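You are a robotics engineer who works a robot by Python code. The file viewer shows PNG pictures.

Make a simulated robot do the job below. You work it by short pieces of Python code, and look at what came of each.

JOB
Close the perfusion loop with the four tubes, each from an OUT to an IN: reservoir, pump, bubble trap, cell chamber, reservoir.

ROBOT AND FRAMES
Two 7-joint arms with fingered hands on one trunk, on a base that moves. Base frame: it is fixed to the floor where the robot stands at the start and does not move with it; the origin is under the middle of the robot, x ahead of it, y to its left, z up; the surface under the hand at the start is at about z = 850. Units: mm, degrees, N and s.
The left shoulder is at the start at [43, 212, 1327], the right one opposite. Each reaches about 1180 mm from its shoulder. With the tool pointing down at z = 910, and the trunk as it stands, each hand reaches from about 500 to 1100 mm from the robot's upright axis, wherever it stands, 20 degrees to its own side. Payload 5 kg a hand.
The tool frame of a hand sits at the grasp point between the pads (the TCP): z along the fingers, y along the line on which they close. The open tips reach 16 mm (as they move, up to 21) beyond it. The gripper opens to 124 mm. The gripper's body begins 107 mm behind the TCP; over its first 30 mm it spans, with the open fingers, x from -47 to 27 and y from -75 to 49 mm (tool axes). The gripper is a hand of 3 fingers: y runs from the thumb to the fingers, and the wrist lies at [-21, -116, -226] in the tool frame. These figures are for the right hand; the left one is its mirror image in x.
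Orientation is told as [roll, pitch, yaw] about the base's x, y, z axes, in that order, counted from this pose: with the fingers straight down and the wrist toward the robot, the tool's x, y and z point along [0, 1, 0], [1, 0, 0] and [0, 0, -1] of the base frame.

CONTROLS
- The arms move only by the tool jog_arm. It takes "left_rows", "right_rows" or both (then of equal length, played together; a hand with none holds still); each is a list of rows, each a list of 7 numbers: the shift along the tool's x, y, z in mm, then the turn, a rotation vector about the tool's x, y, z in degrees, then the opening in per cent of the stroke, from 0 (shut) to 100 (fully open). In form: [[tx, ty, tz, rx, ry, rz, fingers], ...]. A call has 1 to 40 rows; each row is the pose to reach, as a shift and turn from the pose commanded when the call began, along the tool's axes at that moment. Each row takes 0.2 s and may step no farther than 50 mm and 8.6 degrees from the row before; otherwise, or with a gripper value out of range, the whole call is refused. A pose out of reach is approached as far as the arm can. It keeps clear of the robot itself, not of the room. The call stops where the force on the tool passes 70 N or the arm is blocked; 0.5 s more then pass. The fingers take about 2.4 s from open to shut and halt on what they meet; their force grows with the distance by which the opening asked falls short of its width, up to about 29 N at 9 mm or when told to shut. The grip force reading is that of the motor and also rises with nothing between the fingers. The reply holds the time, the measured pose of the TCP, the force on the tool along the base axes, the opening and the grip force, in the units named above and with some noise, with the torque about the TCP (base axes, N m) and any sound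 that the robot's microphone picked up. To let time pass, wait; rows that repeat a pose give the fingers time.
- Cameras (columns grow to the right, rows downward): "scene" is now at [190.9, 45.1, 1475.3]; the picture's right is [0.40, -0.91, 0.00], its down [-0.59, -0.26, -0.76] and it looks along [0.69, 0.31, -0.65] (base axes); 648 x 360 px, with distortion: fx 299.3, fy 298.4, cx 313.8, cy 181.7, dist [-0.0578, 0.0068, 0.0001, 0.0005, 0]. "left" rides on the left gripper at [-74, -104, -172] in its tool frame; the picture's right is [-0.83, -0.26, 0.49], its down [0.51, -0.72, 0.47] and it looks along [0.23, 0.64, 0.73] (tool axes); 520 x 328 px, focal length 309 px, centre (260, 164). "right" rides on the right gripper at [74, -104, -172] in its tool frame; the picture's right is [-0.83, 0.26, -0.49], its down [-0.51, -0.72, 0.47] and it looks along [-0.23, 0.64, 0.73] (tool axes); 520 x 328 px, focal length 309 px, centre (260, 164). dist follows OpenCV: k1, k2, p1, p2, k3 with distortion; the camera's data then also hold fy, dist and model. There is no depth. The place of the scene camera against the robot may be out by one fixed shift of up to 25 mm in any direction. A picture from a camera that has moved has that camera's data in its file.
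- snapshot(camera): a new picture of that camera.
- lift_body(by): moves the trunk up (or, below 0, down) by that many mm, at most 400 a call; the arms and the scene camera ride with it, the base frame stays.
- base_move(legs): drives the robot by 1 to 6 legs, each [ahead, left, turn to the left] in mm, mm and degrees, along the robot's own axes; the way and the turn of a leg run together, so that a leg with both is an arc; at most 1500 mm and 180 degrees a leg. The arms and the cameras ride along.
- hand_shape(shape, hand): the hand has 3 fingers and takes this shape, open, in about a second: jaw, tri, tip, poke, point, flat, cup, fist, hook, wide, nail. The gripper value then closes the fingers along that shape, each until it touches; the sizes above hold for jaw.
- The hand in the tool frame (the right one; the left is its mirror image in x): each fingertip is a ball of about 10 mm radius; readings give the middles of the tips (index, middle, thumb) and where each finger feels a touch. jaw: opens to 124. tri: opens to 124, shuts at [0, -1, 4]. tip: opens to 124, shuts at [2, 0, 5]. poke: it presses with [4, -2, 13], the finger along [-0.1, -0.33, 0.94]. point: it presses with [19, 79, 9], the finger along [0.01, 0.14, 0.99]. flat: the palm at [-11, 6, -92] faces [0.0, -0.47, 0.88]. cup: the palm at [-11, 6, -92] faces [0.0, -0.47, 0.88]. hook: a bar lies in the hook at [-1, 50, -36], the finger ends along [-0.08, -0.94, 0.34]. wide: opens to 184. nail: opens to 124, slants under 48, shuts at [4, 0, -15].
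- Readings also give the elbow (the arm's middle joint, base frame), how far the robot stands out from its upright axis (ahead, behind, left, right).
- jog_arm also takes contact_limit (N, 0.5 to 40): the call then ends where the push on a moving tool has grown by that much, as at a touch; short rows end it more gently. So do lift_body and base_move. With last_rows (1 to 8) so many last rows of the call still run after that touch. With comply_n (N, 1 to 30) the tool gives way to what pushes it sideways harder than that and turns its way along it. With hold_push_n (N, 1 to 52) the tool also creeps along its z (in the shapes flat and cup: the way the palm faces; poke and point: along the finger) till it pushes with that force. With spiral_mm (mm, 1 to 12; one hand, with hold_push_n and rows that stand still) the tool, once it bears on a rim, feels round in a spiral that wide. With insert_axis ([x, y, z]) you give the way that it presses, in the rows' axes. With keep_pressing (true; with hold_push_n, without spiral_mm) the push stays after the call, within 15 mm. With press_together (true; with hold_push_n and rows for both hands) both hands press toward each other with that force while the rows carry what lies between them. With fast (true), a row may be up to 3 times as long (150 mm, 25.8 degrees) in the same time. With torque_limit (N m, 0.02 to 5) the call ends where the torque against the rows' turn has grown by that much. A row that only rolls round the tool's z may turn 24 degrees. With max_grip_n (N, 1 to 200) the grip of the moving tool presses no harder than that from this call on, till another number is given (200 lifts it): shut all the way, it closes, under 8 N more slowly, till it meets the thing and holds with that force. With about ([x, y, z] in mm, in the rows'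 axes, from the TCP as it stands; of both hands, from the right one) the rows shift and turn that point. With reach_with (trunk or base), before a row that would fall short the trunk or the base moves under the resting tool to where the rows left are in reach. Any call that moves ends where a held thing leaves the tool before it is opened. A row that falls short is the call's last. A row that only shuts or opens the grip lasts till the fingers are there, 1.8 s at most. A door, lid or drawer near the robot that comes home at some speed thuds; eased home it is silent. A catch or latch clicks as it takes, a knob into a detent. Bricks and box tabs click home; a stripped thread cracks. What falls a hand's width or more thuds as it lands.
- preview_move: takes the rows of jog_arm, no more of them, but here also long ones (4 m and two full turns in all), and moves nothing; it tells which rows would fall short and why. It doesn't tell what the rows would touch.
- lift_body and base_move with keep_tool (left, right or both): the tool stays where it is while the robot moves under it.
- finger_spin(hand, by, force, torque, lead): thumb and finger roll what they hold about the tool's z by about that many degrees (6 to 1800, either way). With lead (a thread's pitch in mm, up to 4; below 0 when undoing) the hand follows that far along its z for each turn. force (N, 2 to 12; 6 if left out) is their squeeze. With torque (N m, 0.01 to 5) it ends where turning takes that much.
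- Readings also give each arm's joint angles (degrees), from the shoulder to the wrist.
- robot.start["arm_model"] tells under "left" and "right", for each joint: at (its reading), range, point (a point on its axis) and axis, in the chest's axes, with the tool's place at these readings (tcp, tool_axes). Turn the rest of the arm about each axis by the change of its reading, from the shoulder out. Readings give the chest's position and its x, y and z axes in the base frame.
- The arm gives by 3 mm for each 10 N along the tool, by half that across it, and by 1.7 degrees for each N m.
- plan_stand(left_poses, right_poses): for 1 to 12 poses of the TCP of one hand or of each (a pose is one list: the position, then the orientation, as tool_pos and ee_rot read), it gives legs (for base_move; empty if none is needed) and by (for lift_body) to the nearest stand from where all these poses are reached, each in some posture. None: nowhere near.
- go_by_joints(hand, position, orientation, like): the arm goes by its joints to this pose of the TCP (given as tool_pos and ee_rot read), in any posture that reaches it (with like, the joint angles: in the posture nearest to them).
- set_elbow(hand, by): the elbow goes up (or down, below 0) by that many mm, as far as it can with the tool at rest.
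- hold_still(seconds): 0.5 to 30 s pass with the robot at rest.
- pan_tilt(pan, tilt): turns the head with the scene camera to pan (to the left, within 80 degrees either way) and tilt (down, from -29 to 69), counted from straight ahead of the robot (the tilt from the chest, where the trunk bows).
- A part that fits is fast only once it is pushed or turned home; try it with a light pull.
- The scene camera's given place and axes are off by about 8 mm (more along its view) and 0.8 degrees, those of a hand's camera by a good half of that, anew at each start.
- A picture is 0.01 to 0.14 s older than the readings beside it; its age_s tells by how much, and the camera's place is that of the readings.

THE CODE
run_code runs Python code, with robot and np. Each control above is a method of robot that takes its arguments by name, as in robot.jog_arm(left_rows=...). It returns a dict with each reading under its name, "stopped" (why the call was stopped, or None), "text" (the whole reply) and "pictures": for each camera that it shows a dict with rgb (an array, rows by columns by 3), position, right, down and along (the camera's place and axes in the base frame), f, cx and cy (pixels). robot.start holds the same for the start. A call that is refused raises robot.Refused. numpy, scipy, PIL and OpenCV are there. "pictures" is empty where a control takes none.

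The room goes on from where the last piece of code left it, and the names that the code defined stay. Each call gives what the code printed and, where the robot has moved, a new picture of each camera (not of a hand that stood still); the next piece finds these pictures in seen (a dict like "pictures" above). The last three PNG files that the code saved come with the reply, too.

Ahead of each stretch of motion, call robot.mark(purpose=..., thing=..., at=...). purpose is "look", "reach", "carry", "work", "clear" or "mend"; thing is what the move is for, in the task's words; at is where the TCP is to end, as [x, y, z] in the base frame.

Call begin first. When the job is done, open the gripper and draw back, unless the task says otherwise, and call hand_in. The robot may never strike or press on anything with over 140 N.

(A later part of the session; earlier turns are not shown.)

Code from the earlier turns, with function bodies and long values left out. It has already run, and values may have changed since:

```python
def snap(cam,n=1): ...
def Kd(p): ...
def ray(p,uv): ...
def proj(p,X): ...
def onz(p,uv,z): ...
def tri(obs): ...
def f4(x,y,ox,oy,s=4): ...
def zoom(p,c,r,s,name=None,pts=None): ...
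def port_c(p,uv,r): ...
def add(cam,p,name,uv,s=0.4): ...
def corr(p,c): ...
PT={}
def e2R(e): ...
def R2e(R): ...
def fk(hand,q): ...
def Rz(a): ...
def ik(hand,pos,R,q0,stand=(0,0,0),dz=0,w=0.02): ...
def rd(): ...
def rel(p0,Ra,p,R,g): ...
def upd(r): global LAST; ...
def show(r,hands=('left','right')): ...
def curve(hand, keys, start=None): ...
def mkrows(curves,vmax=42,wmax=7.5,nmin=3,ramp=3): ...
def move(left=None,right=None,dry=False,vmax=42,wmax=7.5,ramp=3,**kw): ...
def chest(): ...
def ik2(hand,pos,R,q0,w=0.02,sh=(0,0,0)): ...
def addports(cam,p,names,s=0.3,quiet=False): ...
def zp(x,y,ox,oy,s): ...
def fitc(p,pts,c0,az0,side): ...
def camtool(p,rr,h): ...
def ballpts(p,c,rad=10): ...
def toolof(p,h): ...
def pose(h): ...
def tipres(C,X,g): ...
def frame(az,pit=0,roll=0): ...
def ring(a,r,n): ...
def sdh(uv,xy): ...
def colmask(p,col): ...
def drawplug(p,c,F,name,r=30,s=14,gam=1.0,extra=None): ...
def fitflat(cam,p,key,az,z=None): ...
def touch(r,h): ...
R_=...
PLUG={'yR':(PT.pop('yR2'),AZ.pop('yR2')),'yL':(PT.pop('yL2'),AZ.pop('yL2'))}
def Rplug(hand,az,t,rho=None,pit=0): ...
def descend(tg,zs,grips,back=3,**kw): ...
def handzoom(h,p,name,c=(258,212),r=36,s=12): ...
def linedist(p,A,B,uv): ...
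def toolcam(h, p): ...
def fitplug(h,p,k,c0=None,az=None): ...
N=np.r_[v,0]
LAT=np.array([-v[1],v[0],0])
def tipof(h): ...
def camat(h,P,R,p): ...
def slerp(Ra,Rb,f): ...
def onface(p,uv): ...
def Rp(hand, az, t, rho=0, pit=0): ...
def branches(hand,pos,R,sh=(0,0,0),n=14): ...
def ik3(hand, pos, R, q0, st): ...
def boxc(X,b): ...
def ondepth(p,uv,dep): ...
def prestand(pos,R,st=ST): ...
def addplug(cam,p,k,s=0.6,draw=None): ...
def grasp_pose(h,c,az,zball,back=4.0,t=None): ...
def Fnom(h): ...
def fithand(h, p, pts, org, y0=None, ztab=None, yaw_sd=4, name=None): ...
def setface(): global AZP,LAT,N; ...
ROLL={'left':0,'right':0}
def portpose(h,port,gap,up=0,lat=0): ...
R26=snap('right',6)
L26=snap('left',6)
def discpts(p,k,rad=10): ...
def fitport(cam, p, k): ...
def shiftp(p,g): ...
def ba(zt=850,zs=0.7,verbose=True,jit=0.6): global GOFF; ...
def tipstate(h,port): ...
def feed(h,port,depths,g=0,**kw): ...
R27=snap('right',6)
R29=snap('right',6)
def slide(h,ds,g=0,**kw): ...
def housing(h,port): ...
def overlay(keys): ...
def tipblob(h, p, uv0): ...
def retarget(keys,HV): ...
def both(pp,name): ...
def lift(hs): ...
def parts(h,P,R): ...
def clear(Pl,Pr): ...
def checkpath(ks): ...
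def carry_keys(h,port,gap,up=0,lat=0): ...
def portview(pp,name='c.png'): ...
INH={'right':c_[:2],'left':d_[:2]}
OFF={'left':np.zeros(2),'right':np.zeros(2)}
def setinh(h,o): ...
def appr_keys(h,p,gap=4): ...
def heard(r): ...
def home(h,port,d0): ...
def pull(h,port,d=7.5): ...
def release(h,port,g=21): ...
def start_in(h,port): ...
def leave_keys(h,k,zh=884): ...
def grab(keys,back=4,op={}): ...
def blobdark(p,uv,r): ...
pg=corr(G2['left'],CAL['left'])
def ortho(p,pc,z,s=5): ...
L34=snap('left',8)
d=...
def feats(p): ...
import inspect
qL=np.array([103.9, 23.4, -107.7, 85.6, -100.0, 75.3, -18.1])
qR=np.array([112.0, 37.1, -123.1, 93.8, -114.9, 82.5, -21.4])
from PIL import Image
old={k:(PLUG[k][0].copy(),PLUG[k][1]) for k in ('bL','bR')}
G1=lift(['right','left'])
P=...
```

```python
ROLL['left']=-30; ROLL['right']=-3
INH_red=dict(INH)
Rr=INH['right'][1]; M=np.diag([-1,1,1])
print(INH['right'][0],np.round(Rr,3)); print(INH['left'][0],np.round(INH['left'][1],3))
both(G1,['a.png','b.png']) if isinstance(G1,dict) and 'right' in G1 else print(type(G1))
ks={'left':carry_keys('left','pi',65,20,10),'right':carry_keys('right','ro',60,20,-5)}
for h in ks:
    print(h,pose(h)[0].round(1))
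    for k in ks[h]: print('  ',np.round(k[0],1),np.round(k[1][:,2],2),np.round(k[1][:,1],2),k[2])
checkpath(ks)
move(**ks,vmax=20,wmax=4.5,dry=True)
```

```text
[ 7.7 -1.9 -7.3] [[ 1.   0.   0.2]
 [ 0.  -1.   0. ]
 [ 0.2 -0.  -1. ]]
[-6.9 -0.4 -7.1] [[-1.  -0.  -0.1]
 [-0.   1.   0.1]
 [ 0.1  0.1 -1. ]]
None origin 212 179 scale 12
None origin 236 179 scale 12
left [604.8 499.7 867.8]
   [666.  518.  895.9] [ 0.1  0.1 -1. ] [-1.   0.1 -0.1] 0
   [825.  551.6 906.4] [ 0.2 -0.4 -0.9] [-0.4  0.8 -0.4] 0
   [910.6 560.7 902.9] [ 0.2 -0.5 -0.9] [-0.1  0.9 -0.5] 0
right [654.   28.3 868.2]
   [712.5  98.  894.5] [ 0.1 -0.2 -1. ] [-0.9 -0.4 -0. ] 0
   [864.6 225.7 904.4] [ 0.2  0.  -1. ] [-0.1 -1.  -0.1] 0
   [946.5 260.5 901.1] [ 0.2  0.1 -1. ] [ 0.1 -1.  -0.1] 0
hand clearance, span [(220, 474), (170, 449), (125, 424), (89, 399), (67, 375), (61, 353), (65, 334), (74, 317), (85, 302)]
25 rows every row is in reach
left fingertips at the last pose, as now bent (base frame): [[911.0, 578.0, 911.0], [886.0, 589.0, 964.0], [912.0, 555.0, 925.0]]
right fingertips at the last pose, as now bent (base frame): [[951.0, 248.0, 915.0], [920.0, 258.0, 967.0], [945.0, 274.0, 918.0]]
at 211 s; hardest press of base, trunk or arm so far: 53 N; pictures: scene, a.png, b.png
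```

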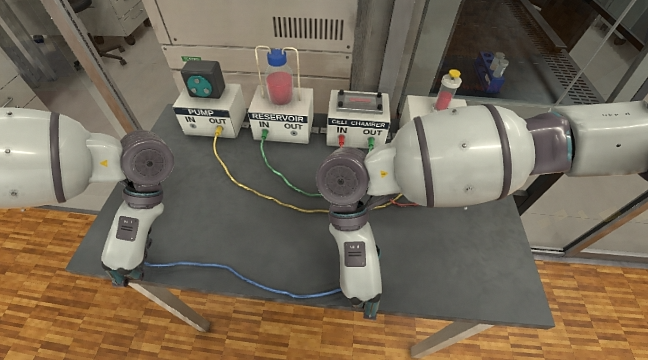

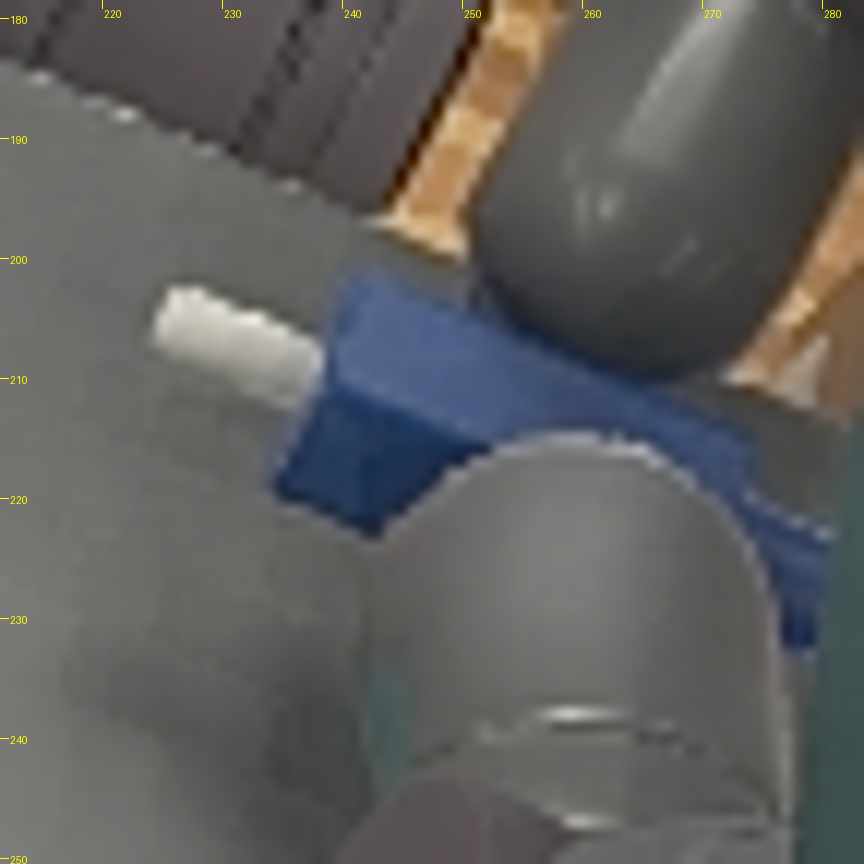

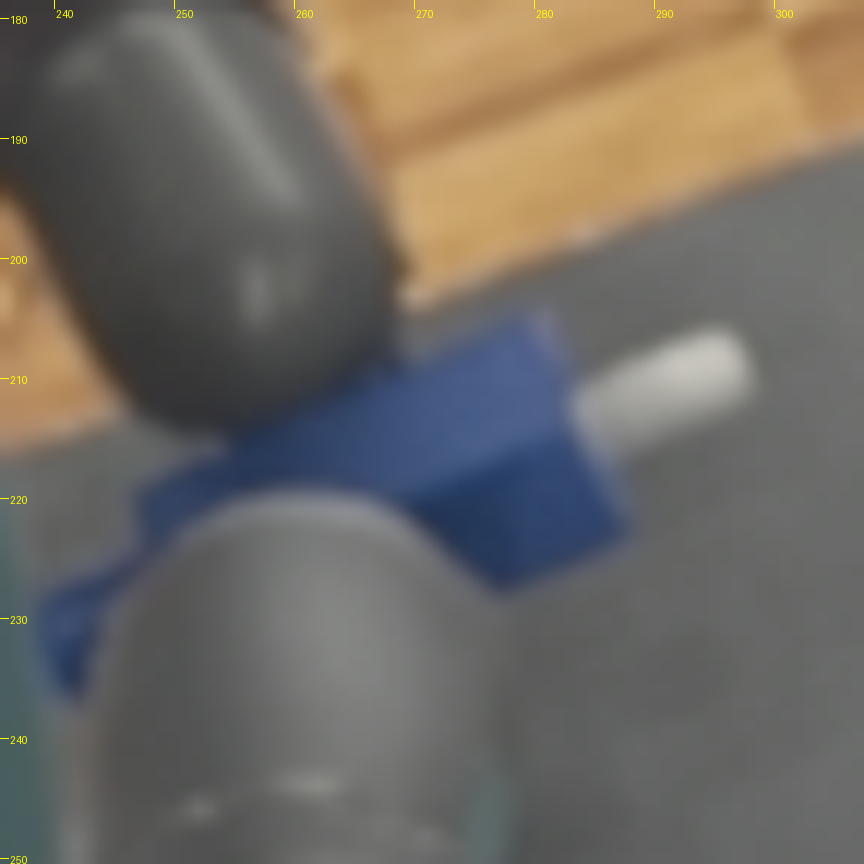

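```python
c_=fithand('right',G1['right'],dict(ff=(345,270),fn=(328,378),fm=(268,490),rf=(755,437),tip=(163,310),en=(490,445),em=(378,540)),(212,179,12),y0=-1.7,yaw_sd=1)
d_=fithand('left',G1['left'],dict(ff=(545,305),fm=(637,533),rf=(132,493),tip=(745,360),em=(505,600)),(236,179,12),y0=-1.9,yaw_sd=1)
print(c_,d_)
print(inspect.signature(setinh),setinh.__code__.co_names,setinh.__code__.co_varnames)
```

```text
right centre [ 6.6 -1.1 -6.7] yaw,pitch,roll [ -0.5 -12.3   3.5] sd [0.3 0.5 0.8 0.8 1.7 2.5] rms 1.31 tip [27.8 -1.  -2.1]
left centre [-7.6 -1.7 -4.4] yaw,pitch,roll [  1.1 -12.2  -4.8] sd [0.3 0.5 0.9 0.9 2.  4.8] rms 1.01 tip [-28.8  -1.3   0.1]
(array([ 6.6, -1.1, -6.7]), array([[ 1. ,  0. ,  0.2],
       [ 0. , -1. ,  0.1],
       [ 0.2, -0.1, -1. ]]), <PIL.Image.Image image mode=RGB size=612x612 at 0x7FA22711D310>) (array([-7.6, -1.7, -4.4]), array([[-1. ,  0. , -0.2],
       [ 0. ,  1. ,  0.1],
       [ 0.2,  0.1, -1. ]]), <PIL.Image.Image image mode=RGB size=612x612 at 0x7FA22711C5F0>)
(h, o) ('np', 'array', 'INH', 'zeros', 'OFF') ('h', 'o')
at 211 s; hardest press of base, trunk or arm so far: 53 N; pictures: none, as the robot has not moved
```

```python
setinh('right',c_); setinh('left',d_)
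ks={'left':carry_keys('left','pi',65,20,10),'right':carry_keys('right','ro',60,20,-5)}
checkpath(ks)
print(housing('left','pi'),housing('right','ro'))
robot.mark(purpose='carry',thing='blue tube to pump IN and reservoir OUT',at=[float(x) for x in ks['left'][-1][0]])
r=move(**ks,vmax=20,wmax=4.5)
G2={h:snap(h,8) for h in ('right','left')}
both(G2,['a.png','b.png']); portview([('right',G2['right'],'ro'),('left',G2['left'],'pi')])
```

```text
hand clearance, span [(220, 474), (168, 449), (122, 424), (86, 400), (65, 377), (59, 355), (65, 335), (75, 319), (87, 305)]
{'p': array([  18.8,   37.4, 1108.2])} {'p': array([  21. , -148. , 1081.4]), 'r': array([  21. ,   61.8, 1081.4])}
t 216.9 stopped None
  left [909.8, 564.4, 903.0] [-12.8, 30.3, 94.6] F [-0.7, -0.1, -0.2] gap 4.3 gf 6.0 
     q [110.7, 69.0, -115.0, 102.1, -107.0, 63.6, -45.0] elb [460.2, 723.3, 1317.0] tips [[-5.7, 10.3, -13.8], [12.3, -2.7, -70.6], [-3.3, -16.8, -16.9]]
  right [946.6, 259.9, 901.9] [12.1, 2.6, -83.6] F [-0.5, -0.3, 0.2] gap 4.0 gf 6.2 
     q [104.5, -1.6, -110.7, 79.6, -104.9, 102.1, -3.3] elb [815.3, -52.5, 1278.6] tips [[5.6, 10.8, -13.7], [-13.2, -3.8, -70.5], [2.8, -15.7, -17.0]]
   | left_touch: [[-2.3, 3.6, -7.8], -, [-2.2, -9.2, -10.2]]
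   | right_touch: [[2.6, 4.6, -9.0], -, [1.4, -8.1, -8.3]]
   | left joints allow a turn about the tool's z of: [180.0, -360.0]
   | right joints allow a turn about the tool's z of: [220.0, -190.0]
   | robot x, y, heading: [282.9, 55.7, 5.7]
   | hardest press of base, trunk or arm so far: 53 N
None origin 212 179 scale 12
None origin 236 179 scale 12
right ro [135.1 187.7]
None origin 113 166 scale 13
left pi [391.6 182.9]
None origin 370 161 scale 13
at 217 s; hardest press of base, trunk or arm so far: 53 N; pictures: scene, right, left, a.png, b.png, c.png
```

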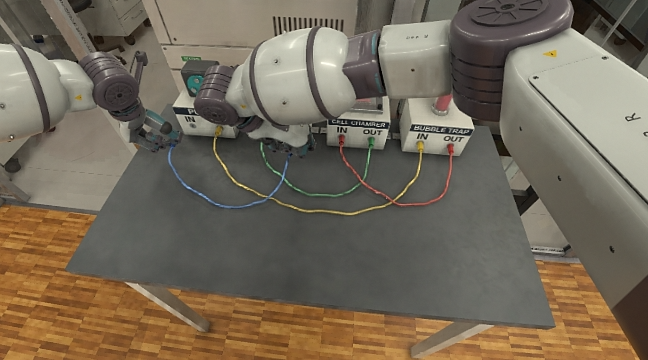

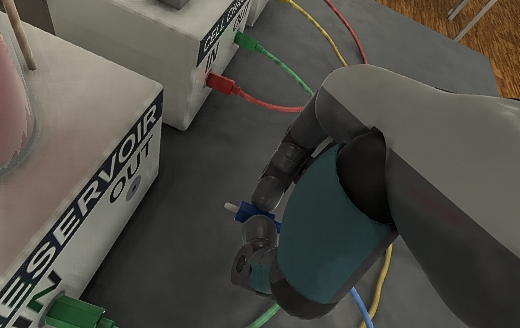

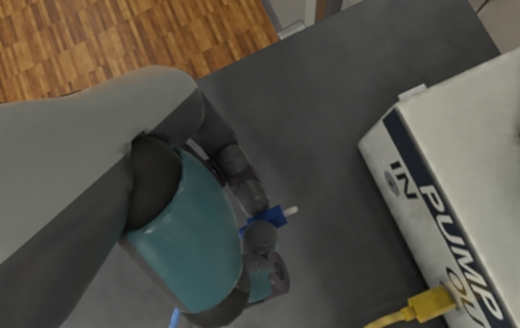

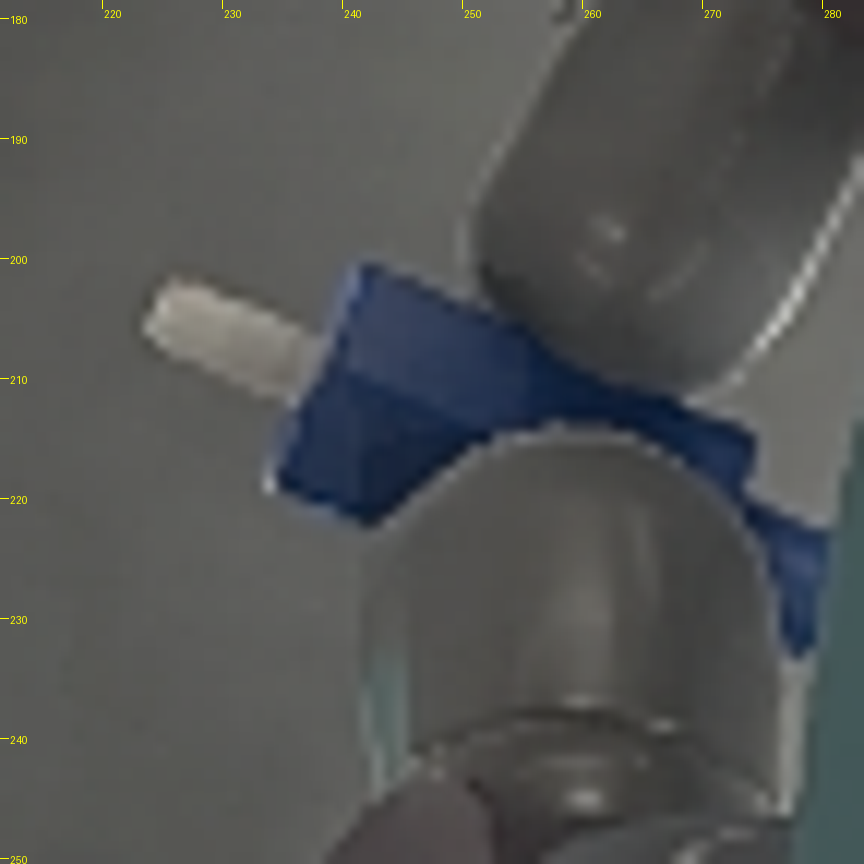

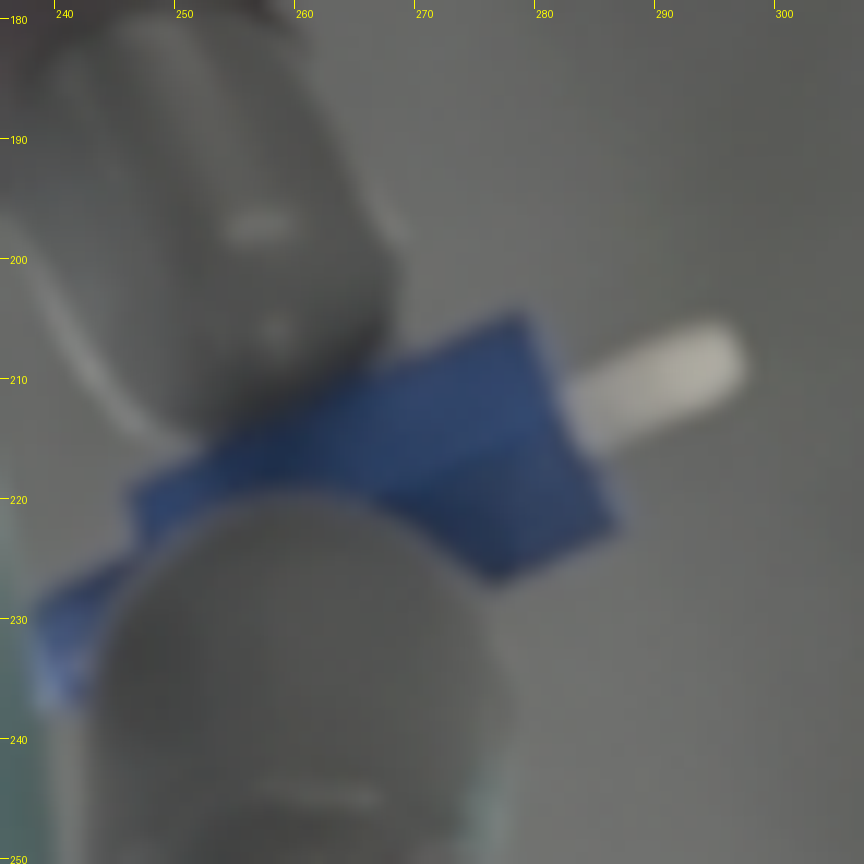

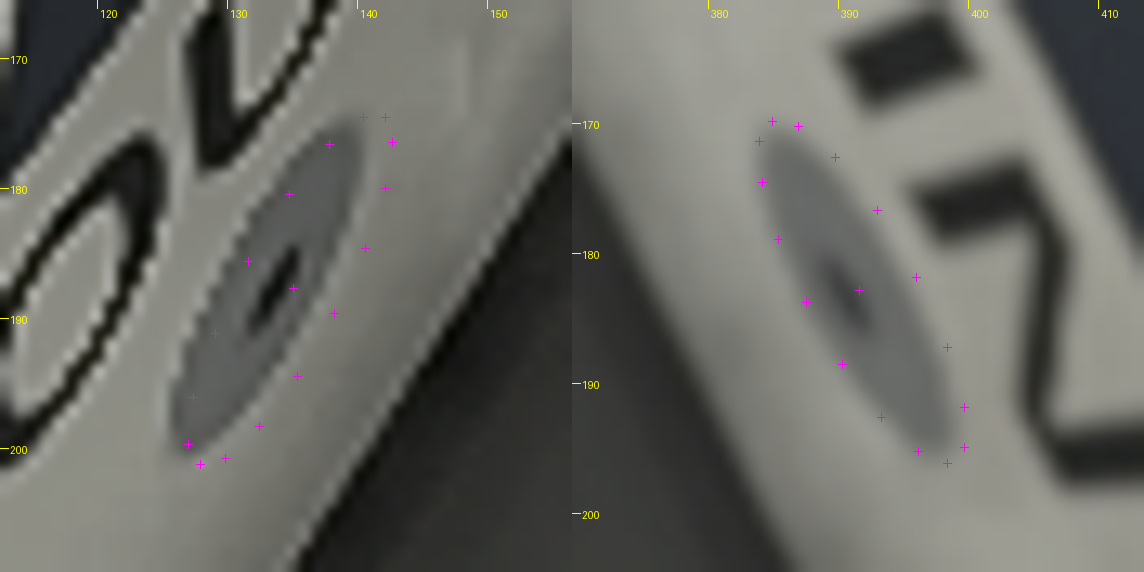

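```python
for n in ['L20','L21','L22','L23','L24','L25','L26','L27','L28','L29','L32','L33','L34','L35','pg','R26','R27','R28','R29','R30']:
    p=globals()[n]; print(n,np.round(p['position']),np.round(p['along'],2),[k for k in p if k not in('rgb','position','right','down','along','f','cx','cy')])
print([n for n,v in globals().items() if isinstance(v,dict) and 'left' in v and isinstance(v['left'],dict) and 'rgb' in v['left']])
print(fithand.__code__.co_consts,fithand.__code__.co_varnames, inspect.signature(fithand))
```

```text
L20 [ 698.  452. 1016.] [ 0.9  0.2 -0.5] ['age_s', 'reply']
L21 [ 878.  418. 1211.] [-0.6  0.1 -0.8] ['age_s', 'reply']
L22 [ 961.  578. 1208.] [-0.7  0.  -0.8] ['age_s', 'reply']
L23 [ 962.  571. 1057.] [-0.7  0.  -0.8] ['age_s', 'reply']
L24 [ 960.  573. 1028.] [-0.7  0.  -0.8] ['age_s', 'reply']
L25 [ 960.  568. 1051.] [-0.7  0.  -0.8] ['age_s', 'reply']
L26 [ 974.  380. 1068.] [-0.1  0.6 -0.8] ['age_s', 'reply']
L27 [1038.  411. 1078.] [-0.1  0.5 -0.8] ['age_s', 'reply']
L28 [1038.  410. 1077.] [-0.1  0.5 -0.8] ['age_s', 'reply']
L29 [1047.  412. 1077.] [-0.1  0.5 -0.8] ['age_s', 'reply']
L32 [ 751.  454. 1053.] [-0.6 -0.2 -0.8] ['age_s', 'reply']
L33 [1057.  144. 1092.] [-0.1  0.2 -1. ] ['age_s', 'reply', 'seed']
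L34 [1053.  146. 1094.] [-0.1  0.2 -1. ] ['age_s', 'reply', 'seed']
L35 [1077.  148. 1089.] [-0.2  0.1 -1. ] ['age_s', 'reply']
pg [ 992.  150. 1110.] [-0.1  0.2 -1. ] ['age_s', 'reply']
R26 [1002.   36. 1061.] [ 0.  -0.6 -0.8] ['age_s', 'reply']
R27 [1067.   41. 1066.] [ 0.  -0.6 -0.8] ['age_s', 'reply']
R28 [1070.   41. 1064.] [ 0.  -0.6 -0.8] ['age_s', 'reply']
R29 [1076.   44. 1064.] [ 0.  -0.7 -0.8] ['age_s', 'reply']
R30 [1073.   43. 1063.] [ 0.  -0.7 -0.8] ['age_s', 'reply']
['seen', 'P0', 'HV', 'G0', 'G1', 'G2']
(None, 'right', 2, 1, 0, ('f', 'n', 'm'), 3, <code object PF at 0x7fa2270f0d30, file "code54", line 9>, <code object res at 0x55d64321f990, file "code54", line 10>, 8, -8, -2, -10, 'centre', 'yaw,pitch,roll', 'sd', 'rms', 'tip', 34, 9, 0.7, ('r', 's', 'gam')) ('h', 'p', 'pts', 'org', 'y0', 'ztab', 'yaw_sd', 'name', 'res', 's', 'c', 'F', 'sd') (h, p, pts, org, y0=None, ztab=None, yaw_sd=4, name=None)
at 217 s; hardest press of base, trunk or arm so far: 53 N; pictures: none, as the robot has not moved
```

```python
import cv2
from PIL import ImageDraw
def crop(p,x0=232,y0=190,w=72,h=54,s=9):
    a=np.array(p['rgb']).astype(np.float32)[y0:y0+h,x0:x0+w]
    a=255*(np.clip(a/ max(1,np.percentile(a,99.5)),0,1))**0.7
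    im=Image.fromarray(a.astype(np.uint8)).resize((w*s,h*s),Image.BICUBIC)
    d=ImageDraw.Draw(im)
    for x in range(0,w,10): d.line([(x*s,0),(x*s,h*s)],fill=(255,255,0),width=1) if x%20==0 else None
    for y in range(0,h,10): d.line([(0,y*s),(w*s,y*s)],fill=(255,255,0),width=1)
    return im
ims=[crop(L26),crop(pg),crop(L34),crop(G2['left'])]
W=Image.new('RGB',(648*2,486*2))
for i,im in enumerate(ims): W.paste(im,((i%2)*648,(i//2)*486))
W.save('a.png')
```

```text
at 217 s; hardest press of base, trunk or arm so far: 53 N; pictures: a.png
```

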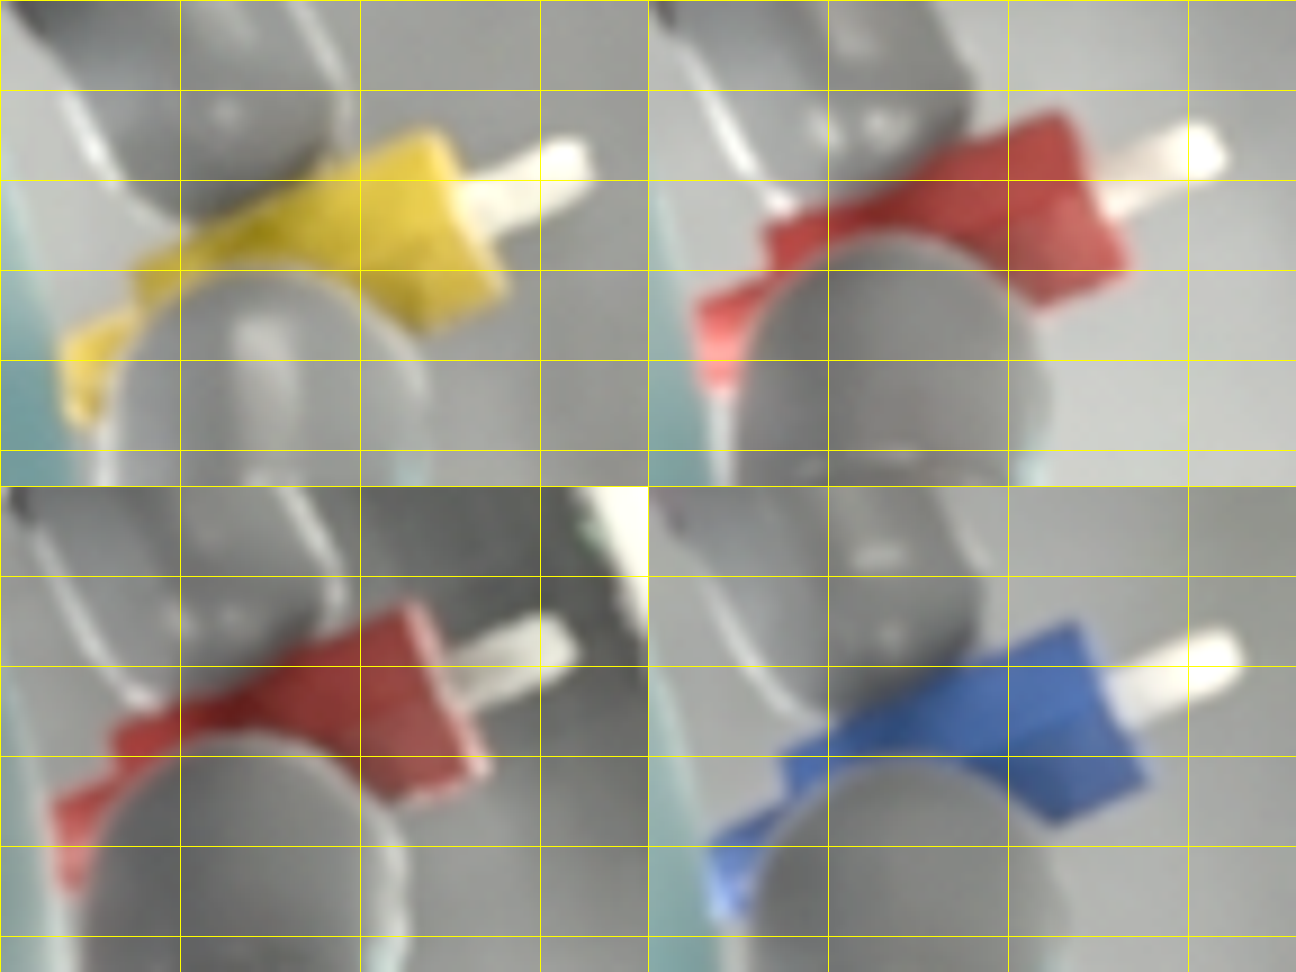

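```python
for y0 in (-1.9,-2.8,-3.3):
    d_=fithand('left',G2['left'],dict(ff=(526,305),fm=(627,530),rf=(125,487),tip=(742,355),em=(498,590)),(236,179,12),y0=y0,yaw_sd=1)
for y0 in (-1.7,-1.0,-0.5):
    c_=fithand('right',G2['right'],dict(ff=(356,262),fn=(333,375),fm=(268,487),rf=(755,435),tip=(155,303),en=(490,440),em=(378,530)),(212,179,12),y0=y0,yaw_sd=1)
ims=[crop(R26,x0=216),crop(R27,x0=216),crop(R29,x0=216),crop(G2['right'],x0=216)]
W=Image.new('RGB',(648*2,486*2))
for i,im in enumerate(ims): W.paste(im,((i%2)*648,(i//2)*486))
W.save('a.png')
```

```text
left centre [-7.4 -1.8 -4.9] yaw,pitch,roll [  0.6 -10.4  -8.7] sd [0.3 0.5 0.9 0.9 2.  4. ] rms 0.47 tip [-28.8  -1.6  -1. ]
left centre [-7.8 -2.6 -6.1] yaw,pitch,roll [  0.6 -10.1 -10.5] sd [0.3 0.5 0.8 0.9 1.9 3.7] rms 0.57 tip [-29.1  -2.4  -2.3]
left centre [-8.  -3.  -6.7] yaw,pitch,roll [  0.6 -10.  -11.4] sd [0.3 0.5 0.8 0.9 1.9 3.6] rms 0.64 tip [-29.4  -2.8  -3. ]
right centre [ 7.  -1.3 -7.1] yaw,pitch,roll [ 0.3 -9.5  4.7] sd [0.3 0.5 0.8 0.8 1.6 2.4] rms 0.84 tip [28.4 -1.4 -3.5]
right centre [ 6.7 -0.7 -6.3] yaw,pitch,roll [ 0.3 -9.7  4.2] sd [0.3 0.5 0.8 0.8 1.7 2.4] rms 0.75 tip [28.1 -0.8 -2.6]
right centre [ 6.5 -0.3 -5.6] yaw,pitch,roll [ 0.3 -9.8  3.8] sd [0.3 0.5 0.8 0.8 1.7 2.5] rms 0.7 tip [27.9 -0.4 -1.9]
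at 217 s; hardest press of base, trunk or arm so far: 53 N; pictures: a.png
```

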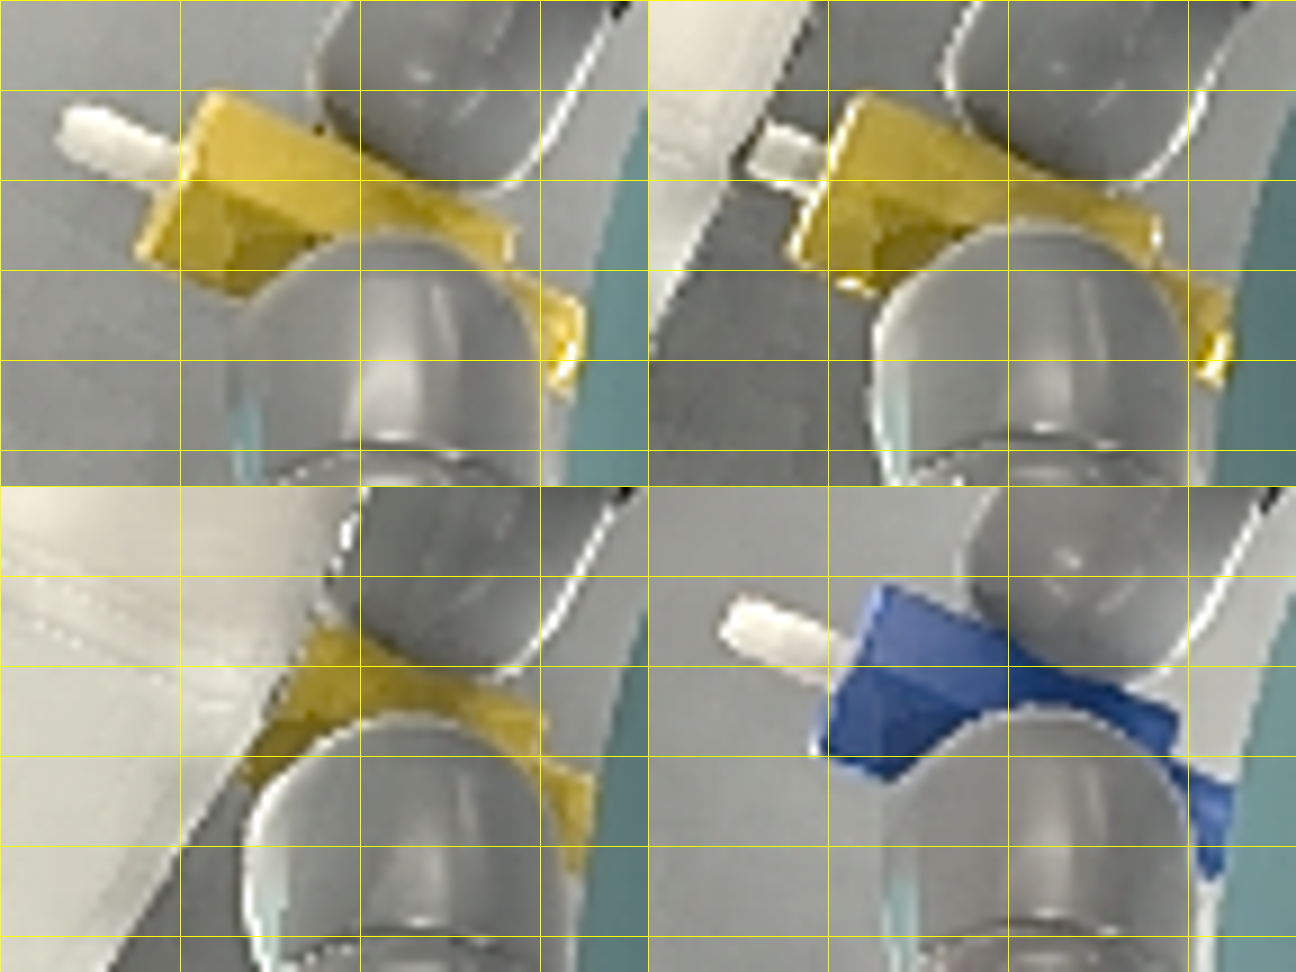

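```python
d_=fithand('left',G2['left'],dict(ff=(526,305),fm=(627,530),rf=(125,487),tip=(742,355),em=(498,590)),(236,179,12),y0=-3.1,yaw_sd=1)
c_=fithand('right',G2['right'],dict(ff=(356,262),fn=(333,375),fm=(268,487),rf=(755,435),tip=(155,303),en=(490,440),em=(378,530)),(212,179,12),y0=-1.4,yaw_sd=1)
setinh('right',c_); setinh('left',d_)
print(housing('left','pi'),housing('right','ro'))
# observed port position against the model, on the face plane
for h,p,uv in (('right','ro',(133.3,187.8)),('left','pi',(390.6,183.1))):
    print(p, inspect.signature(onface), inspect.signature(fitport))
ka={'left':appr_keys('left','pi'),'right':appr_keys('right','ro')}
for h in ka:
    for k in ka[h]: print(h,np.round(k[0],1))
checkpath(ka); move(**ka,vmax=12,wmax=3,dry=True)
```

```text
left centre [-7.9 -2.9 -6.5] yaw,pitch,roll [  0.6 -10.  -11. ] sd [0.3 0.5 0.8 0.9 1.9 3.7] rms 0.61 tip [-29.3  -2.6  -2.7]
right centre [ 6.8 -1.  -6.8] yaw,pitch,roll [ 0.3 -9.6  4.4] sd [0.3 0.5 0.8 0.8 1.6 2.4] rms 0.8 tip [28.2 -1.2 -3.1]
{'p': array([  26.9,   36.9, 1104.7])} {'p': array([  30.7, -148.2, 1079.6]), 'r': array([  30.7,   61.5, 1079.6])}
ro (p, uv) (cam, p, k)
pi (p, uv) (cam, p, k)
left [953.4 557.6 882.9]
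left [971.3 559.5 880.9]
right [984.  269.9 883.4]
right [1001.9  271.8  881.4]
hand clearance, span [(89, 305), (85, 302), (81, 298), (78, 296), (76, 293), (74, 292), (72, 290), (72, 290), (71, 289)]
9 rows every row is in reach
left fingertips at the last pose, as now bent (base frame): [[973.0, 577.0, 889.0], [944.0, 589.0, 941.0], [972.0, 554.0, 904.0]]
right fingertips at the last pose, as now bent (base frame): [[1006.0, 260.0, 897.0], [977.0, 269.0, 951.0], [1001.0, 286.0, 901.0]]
at 217 s; hardest press of base, trunk or arm so far: 53 N; pictures: scene
```

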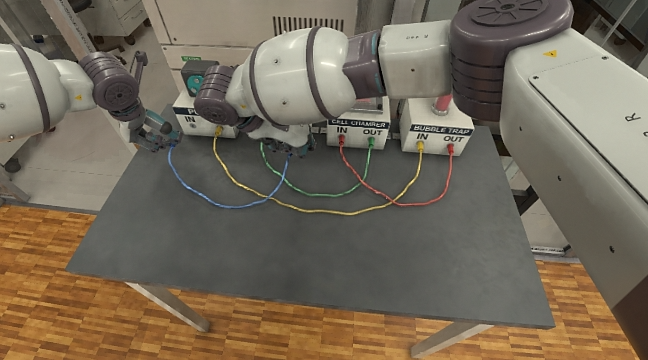

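```python
from scipy.spatial.transform import Rotation as Rot
c,Rm=INH['right']; ax=Rm[:,0]; tipL=np.linalg.norm(np.array([28.2,-1.2,-3.1])-c); tip=c+tipL*ax
for sgn in (1,-1):
    R2=Rot.from_rotvec([0,np.radians(2.2*sgn),0]).as_matrix()@Rm
    print(sgn,np.degrees(np.arcsin(R2[2,0])))
    if np.degrees(np.arcsin(R2[2,0]))>11: Rbest=R2
INH['right']=(tip-tipL*Rbest[:,0],Rbest)
print(INH['right'][0],tip,housing('right','ro'))
ka={'left':appr_keys('left','pi'),'right':appr_keys('right','ro')}
checkpath(ka)
robot.mark(purpose='carry',thing='blue tube plugs to pump IN and reservoir OUT',at=[float(x) for x in ka['left'][-1][0]])
r=move(**ka,vmax=12,wmax=3)
tipstate('left','pi'); tipstate('right','ro')
G3={h:snap(h,8) for h in ('right','left')}
both(G3,['a.png','b.png'])
```

```text
1 7.424340635423125
-1 11.824263842683594
[ 7.2 -1.5 -8.3] [28.3 -1.6 -3.9] {'p': array([  23.7, -148.2, 1080.2]), 'r': array([  23.6,   61.5, 1080.2])}
hand clearance, span [(89, 305), (85, 302), (81, 298), (78, 296), (76, 293), (74, 292), (73, 290), (72, 290), (72, 289)]
t 219.2 stopped None
  left [970.7, 560.0, 880.4] [-10.7, 30.0, 95.1] F [0.8, -0.6, -1.4] gap 4.5 gf 6.1 
     q [107.8, 60.4, -114.1, 90.6, -102.4, 62.5, -49.3] elb [524.2, 696.5, 1308.6] tips [[-5.7, 10.3, -13.8], [12.3, -2.7, -70.6], [-3.3, -16.8, -16.9]]
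  right [1001.2, 271.8, 881.2] [11.8, 3.1, -84.6] F [0.2, 0.2, -0.3] gap 4.2 gf 6.5 
     q [95.9, -3.0, -101.2, 67.1, -116.9, 105.6, -13.3] elb [803.1, -41.3, 1214.8] tips [[5.6, 10.8, -13.7], [-13.2, -3.8, -70.5], [2.8, -15.7, -17.0]]
   | left_touch: [[-3.1, 3.3, -7.7], -, [-3.0, -8.7, -9.9]]
   | right_touch: [[3.4, 4.7, -9.0], -, [4.5, -7.7, -8.7]]
   | left joints allow a turn about the tool's z of: [200.0, -360.0]
   | right joints allow a turn about the tool's z of: [220.0, -190.0]
   | robot x, y, heading: [282.8, 55.7, 5.7]
   | hardest press of base, trunk or arm so far: 53 N
left pi tip depth,lat,up [-4.8 -0.8 -0.3] axis yaw,pitch [-0.   0.3]
right ro tip depth,lat,up [-4.7  0.1  0.9] axis yaw,pitch [-0.1 -0.1]
None origin 212 179 scale 12
None origin 236 179 scale 12
at 219 s; hardest press of base, trunk or arm so far: 53 N; pictures: scene, right, left, a.png, b.png
```

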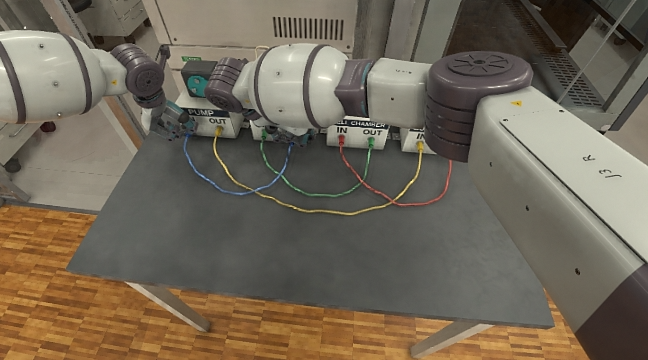

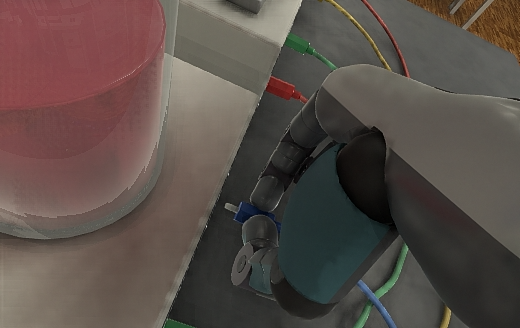

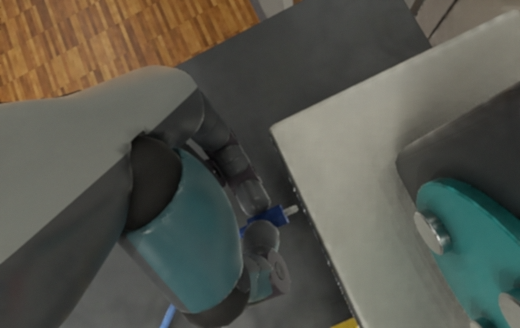

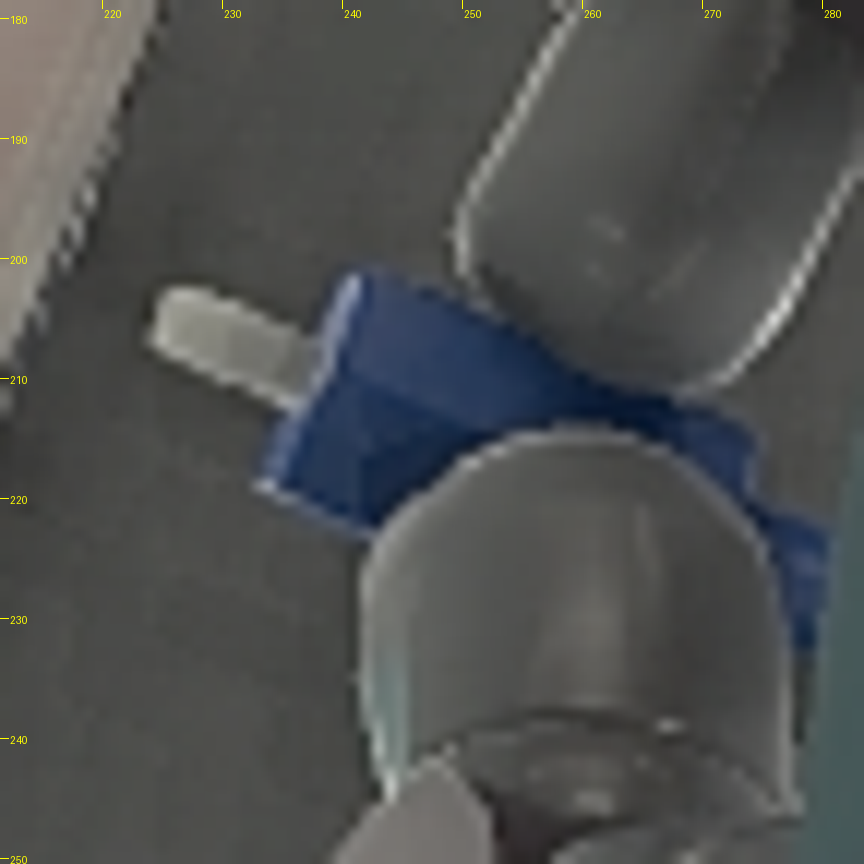

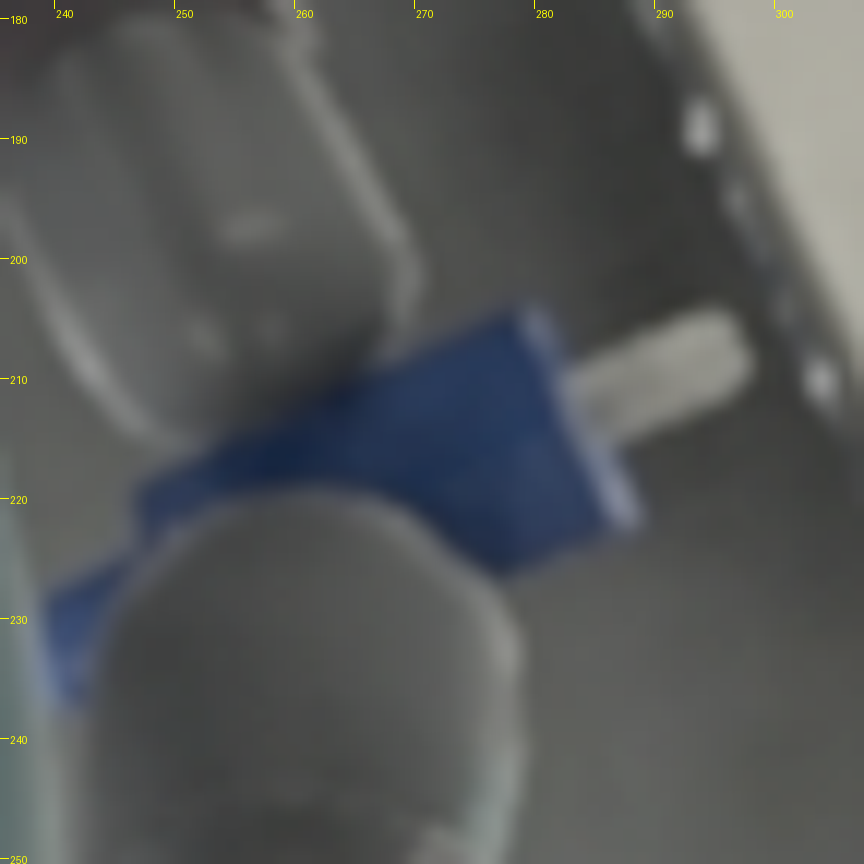

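```python
r=start_in('left','pi')
```

```text
t 221.7 stopped stopped in row 10 (left hand): the force on the tool changed by as much as was asked; the commanded pose now lies on the row's line, as far along as the tool got
  left [979.8, 561.0, 880.0] [-10.1, 29.5, 95.5] F [-2.7, -1.1, -0.9] gap 3.4 gf 11.8 
     q [107.7, 59.2, -113.8, 88.9, -101.8, 63.2, -50.0] elb [534.8, 692.8, 1307.8] tips [[-7.2, 9.7, -13.4], [12.3, -2.7, -70.6], [-1.5, -16.8, -16.5]]
   | left_touch: [[-8.4, 3.5, -7.6], -, [-8.0, -9.7, -8.5]]
   | right_touch: [[4.5, 4.9, -8.7], -, [4.6, -8.3, -9.3]]
   | left joints allow a turn about the tool's z of: [200.0, -280.0]
   | robot x, y, heading: [282.8, 55.7, 5.7]
   | hardest press of base, trunk or arm so far: 53 N
   | stopped in row 10 (left hand): the force on the tool changed by as much as was asked; the commanded pose now lies on the row's line, as far along as the tool got
F along,lat,up [-2.8 -0.8 -0.9]
left pi tip depth,lat,up [3.9 1.  0.5] axis yaw,pitch [ 0.  -0.2]
a.png origin 244 176 scale 12
at 222 s; hardest press of base, trunk or arm so far: 53 N; pictures: scene, left, a.png
```

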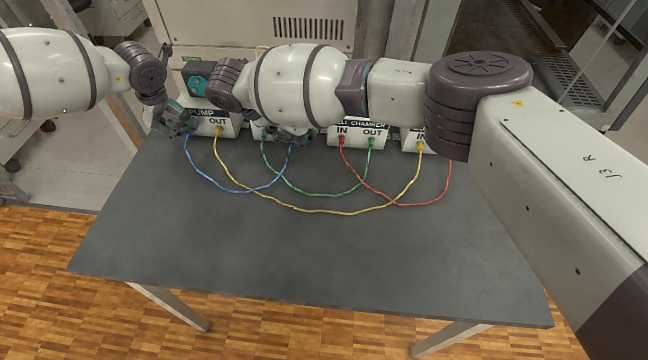

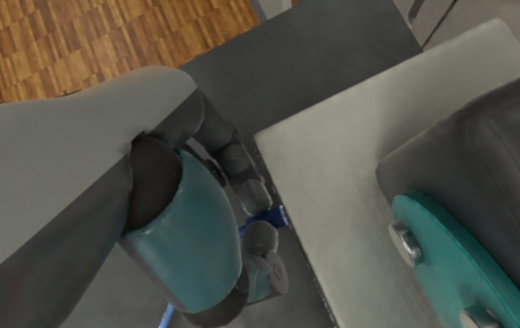

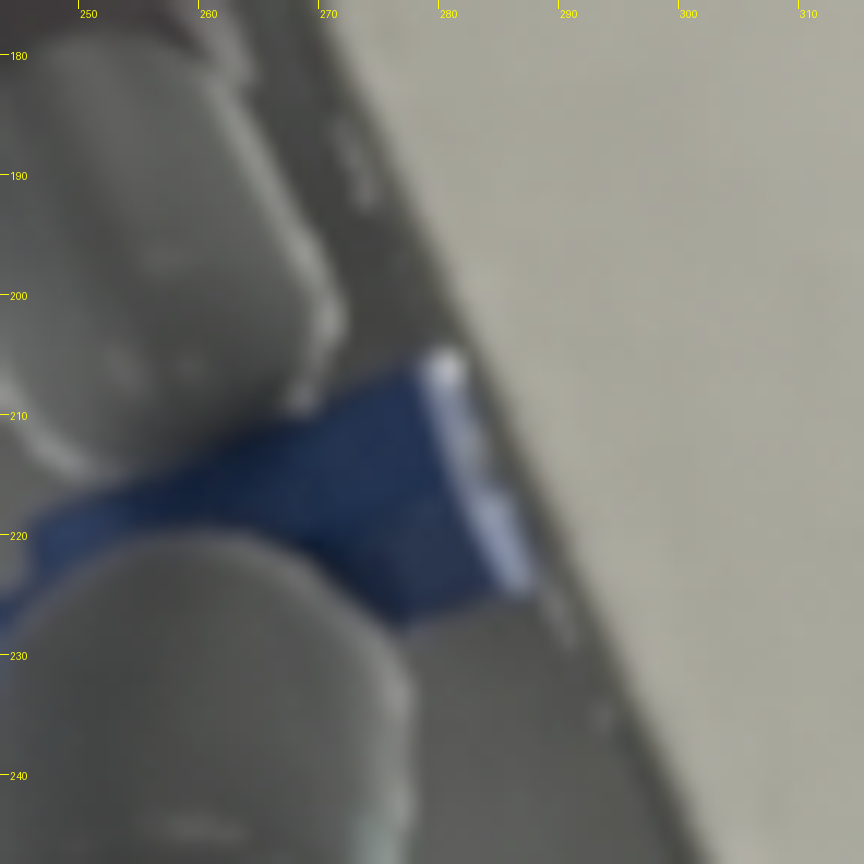

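```python
L40=snap('left',12)
both({'right':G3['right'],'left':L40},['a.png','b.png'])
ps=[]
for i in range(10):
    rr=robot.snapshot(camera='left'); ps.append(rr['left_tool_pos']+rr['left_ee_rot']+rr['left_wrist_force'])
ps=np.array(ps); print(ps.mean(0).round(2),ps.std(0).round(2))
P=ps.mean(0)[:3]; R_=e2R(ps.mean(0)[3:6]); c,Rm=INH['left']
tip=P+R_@(c+21.7*Rm[:,0]); d=tip-PT['pi']; print(d@N,d@LAT,d[2])
W=Image.new('RGB',(648*2,486))
for i,im in enumerate([crop(G3['left']),crop(L40)]): W.paste(im,(i*648,0))
W.save('c.png')
```

```text
None origin 212 179 scale 12
None origin 236 179 scale 12
Traceback (most recent call last):
  File "code120", line 5, in <module>
    rr=robot.snapshot(camera='left'); ps.append(rr['left_tool_pos']+rr['left_ee_rot']+rr['left_wrist_force'])
                                                ~~^^^^^^^^^^^^^^^^^
KeyError: 'left_tool_pos'
at 222 s; hardest press of base, trunk or arm so far: 53 N; pictures: a.png, b.png
```

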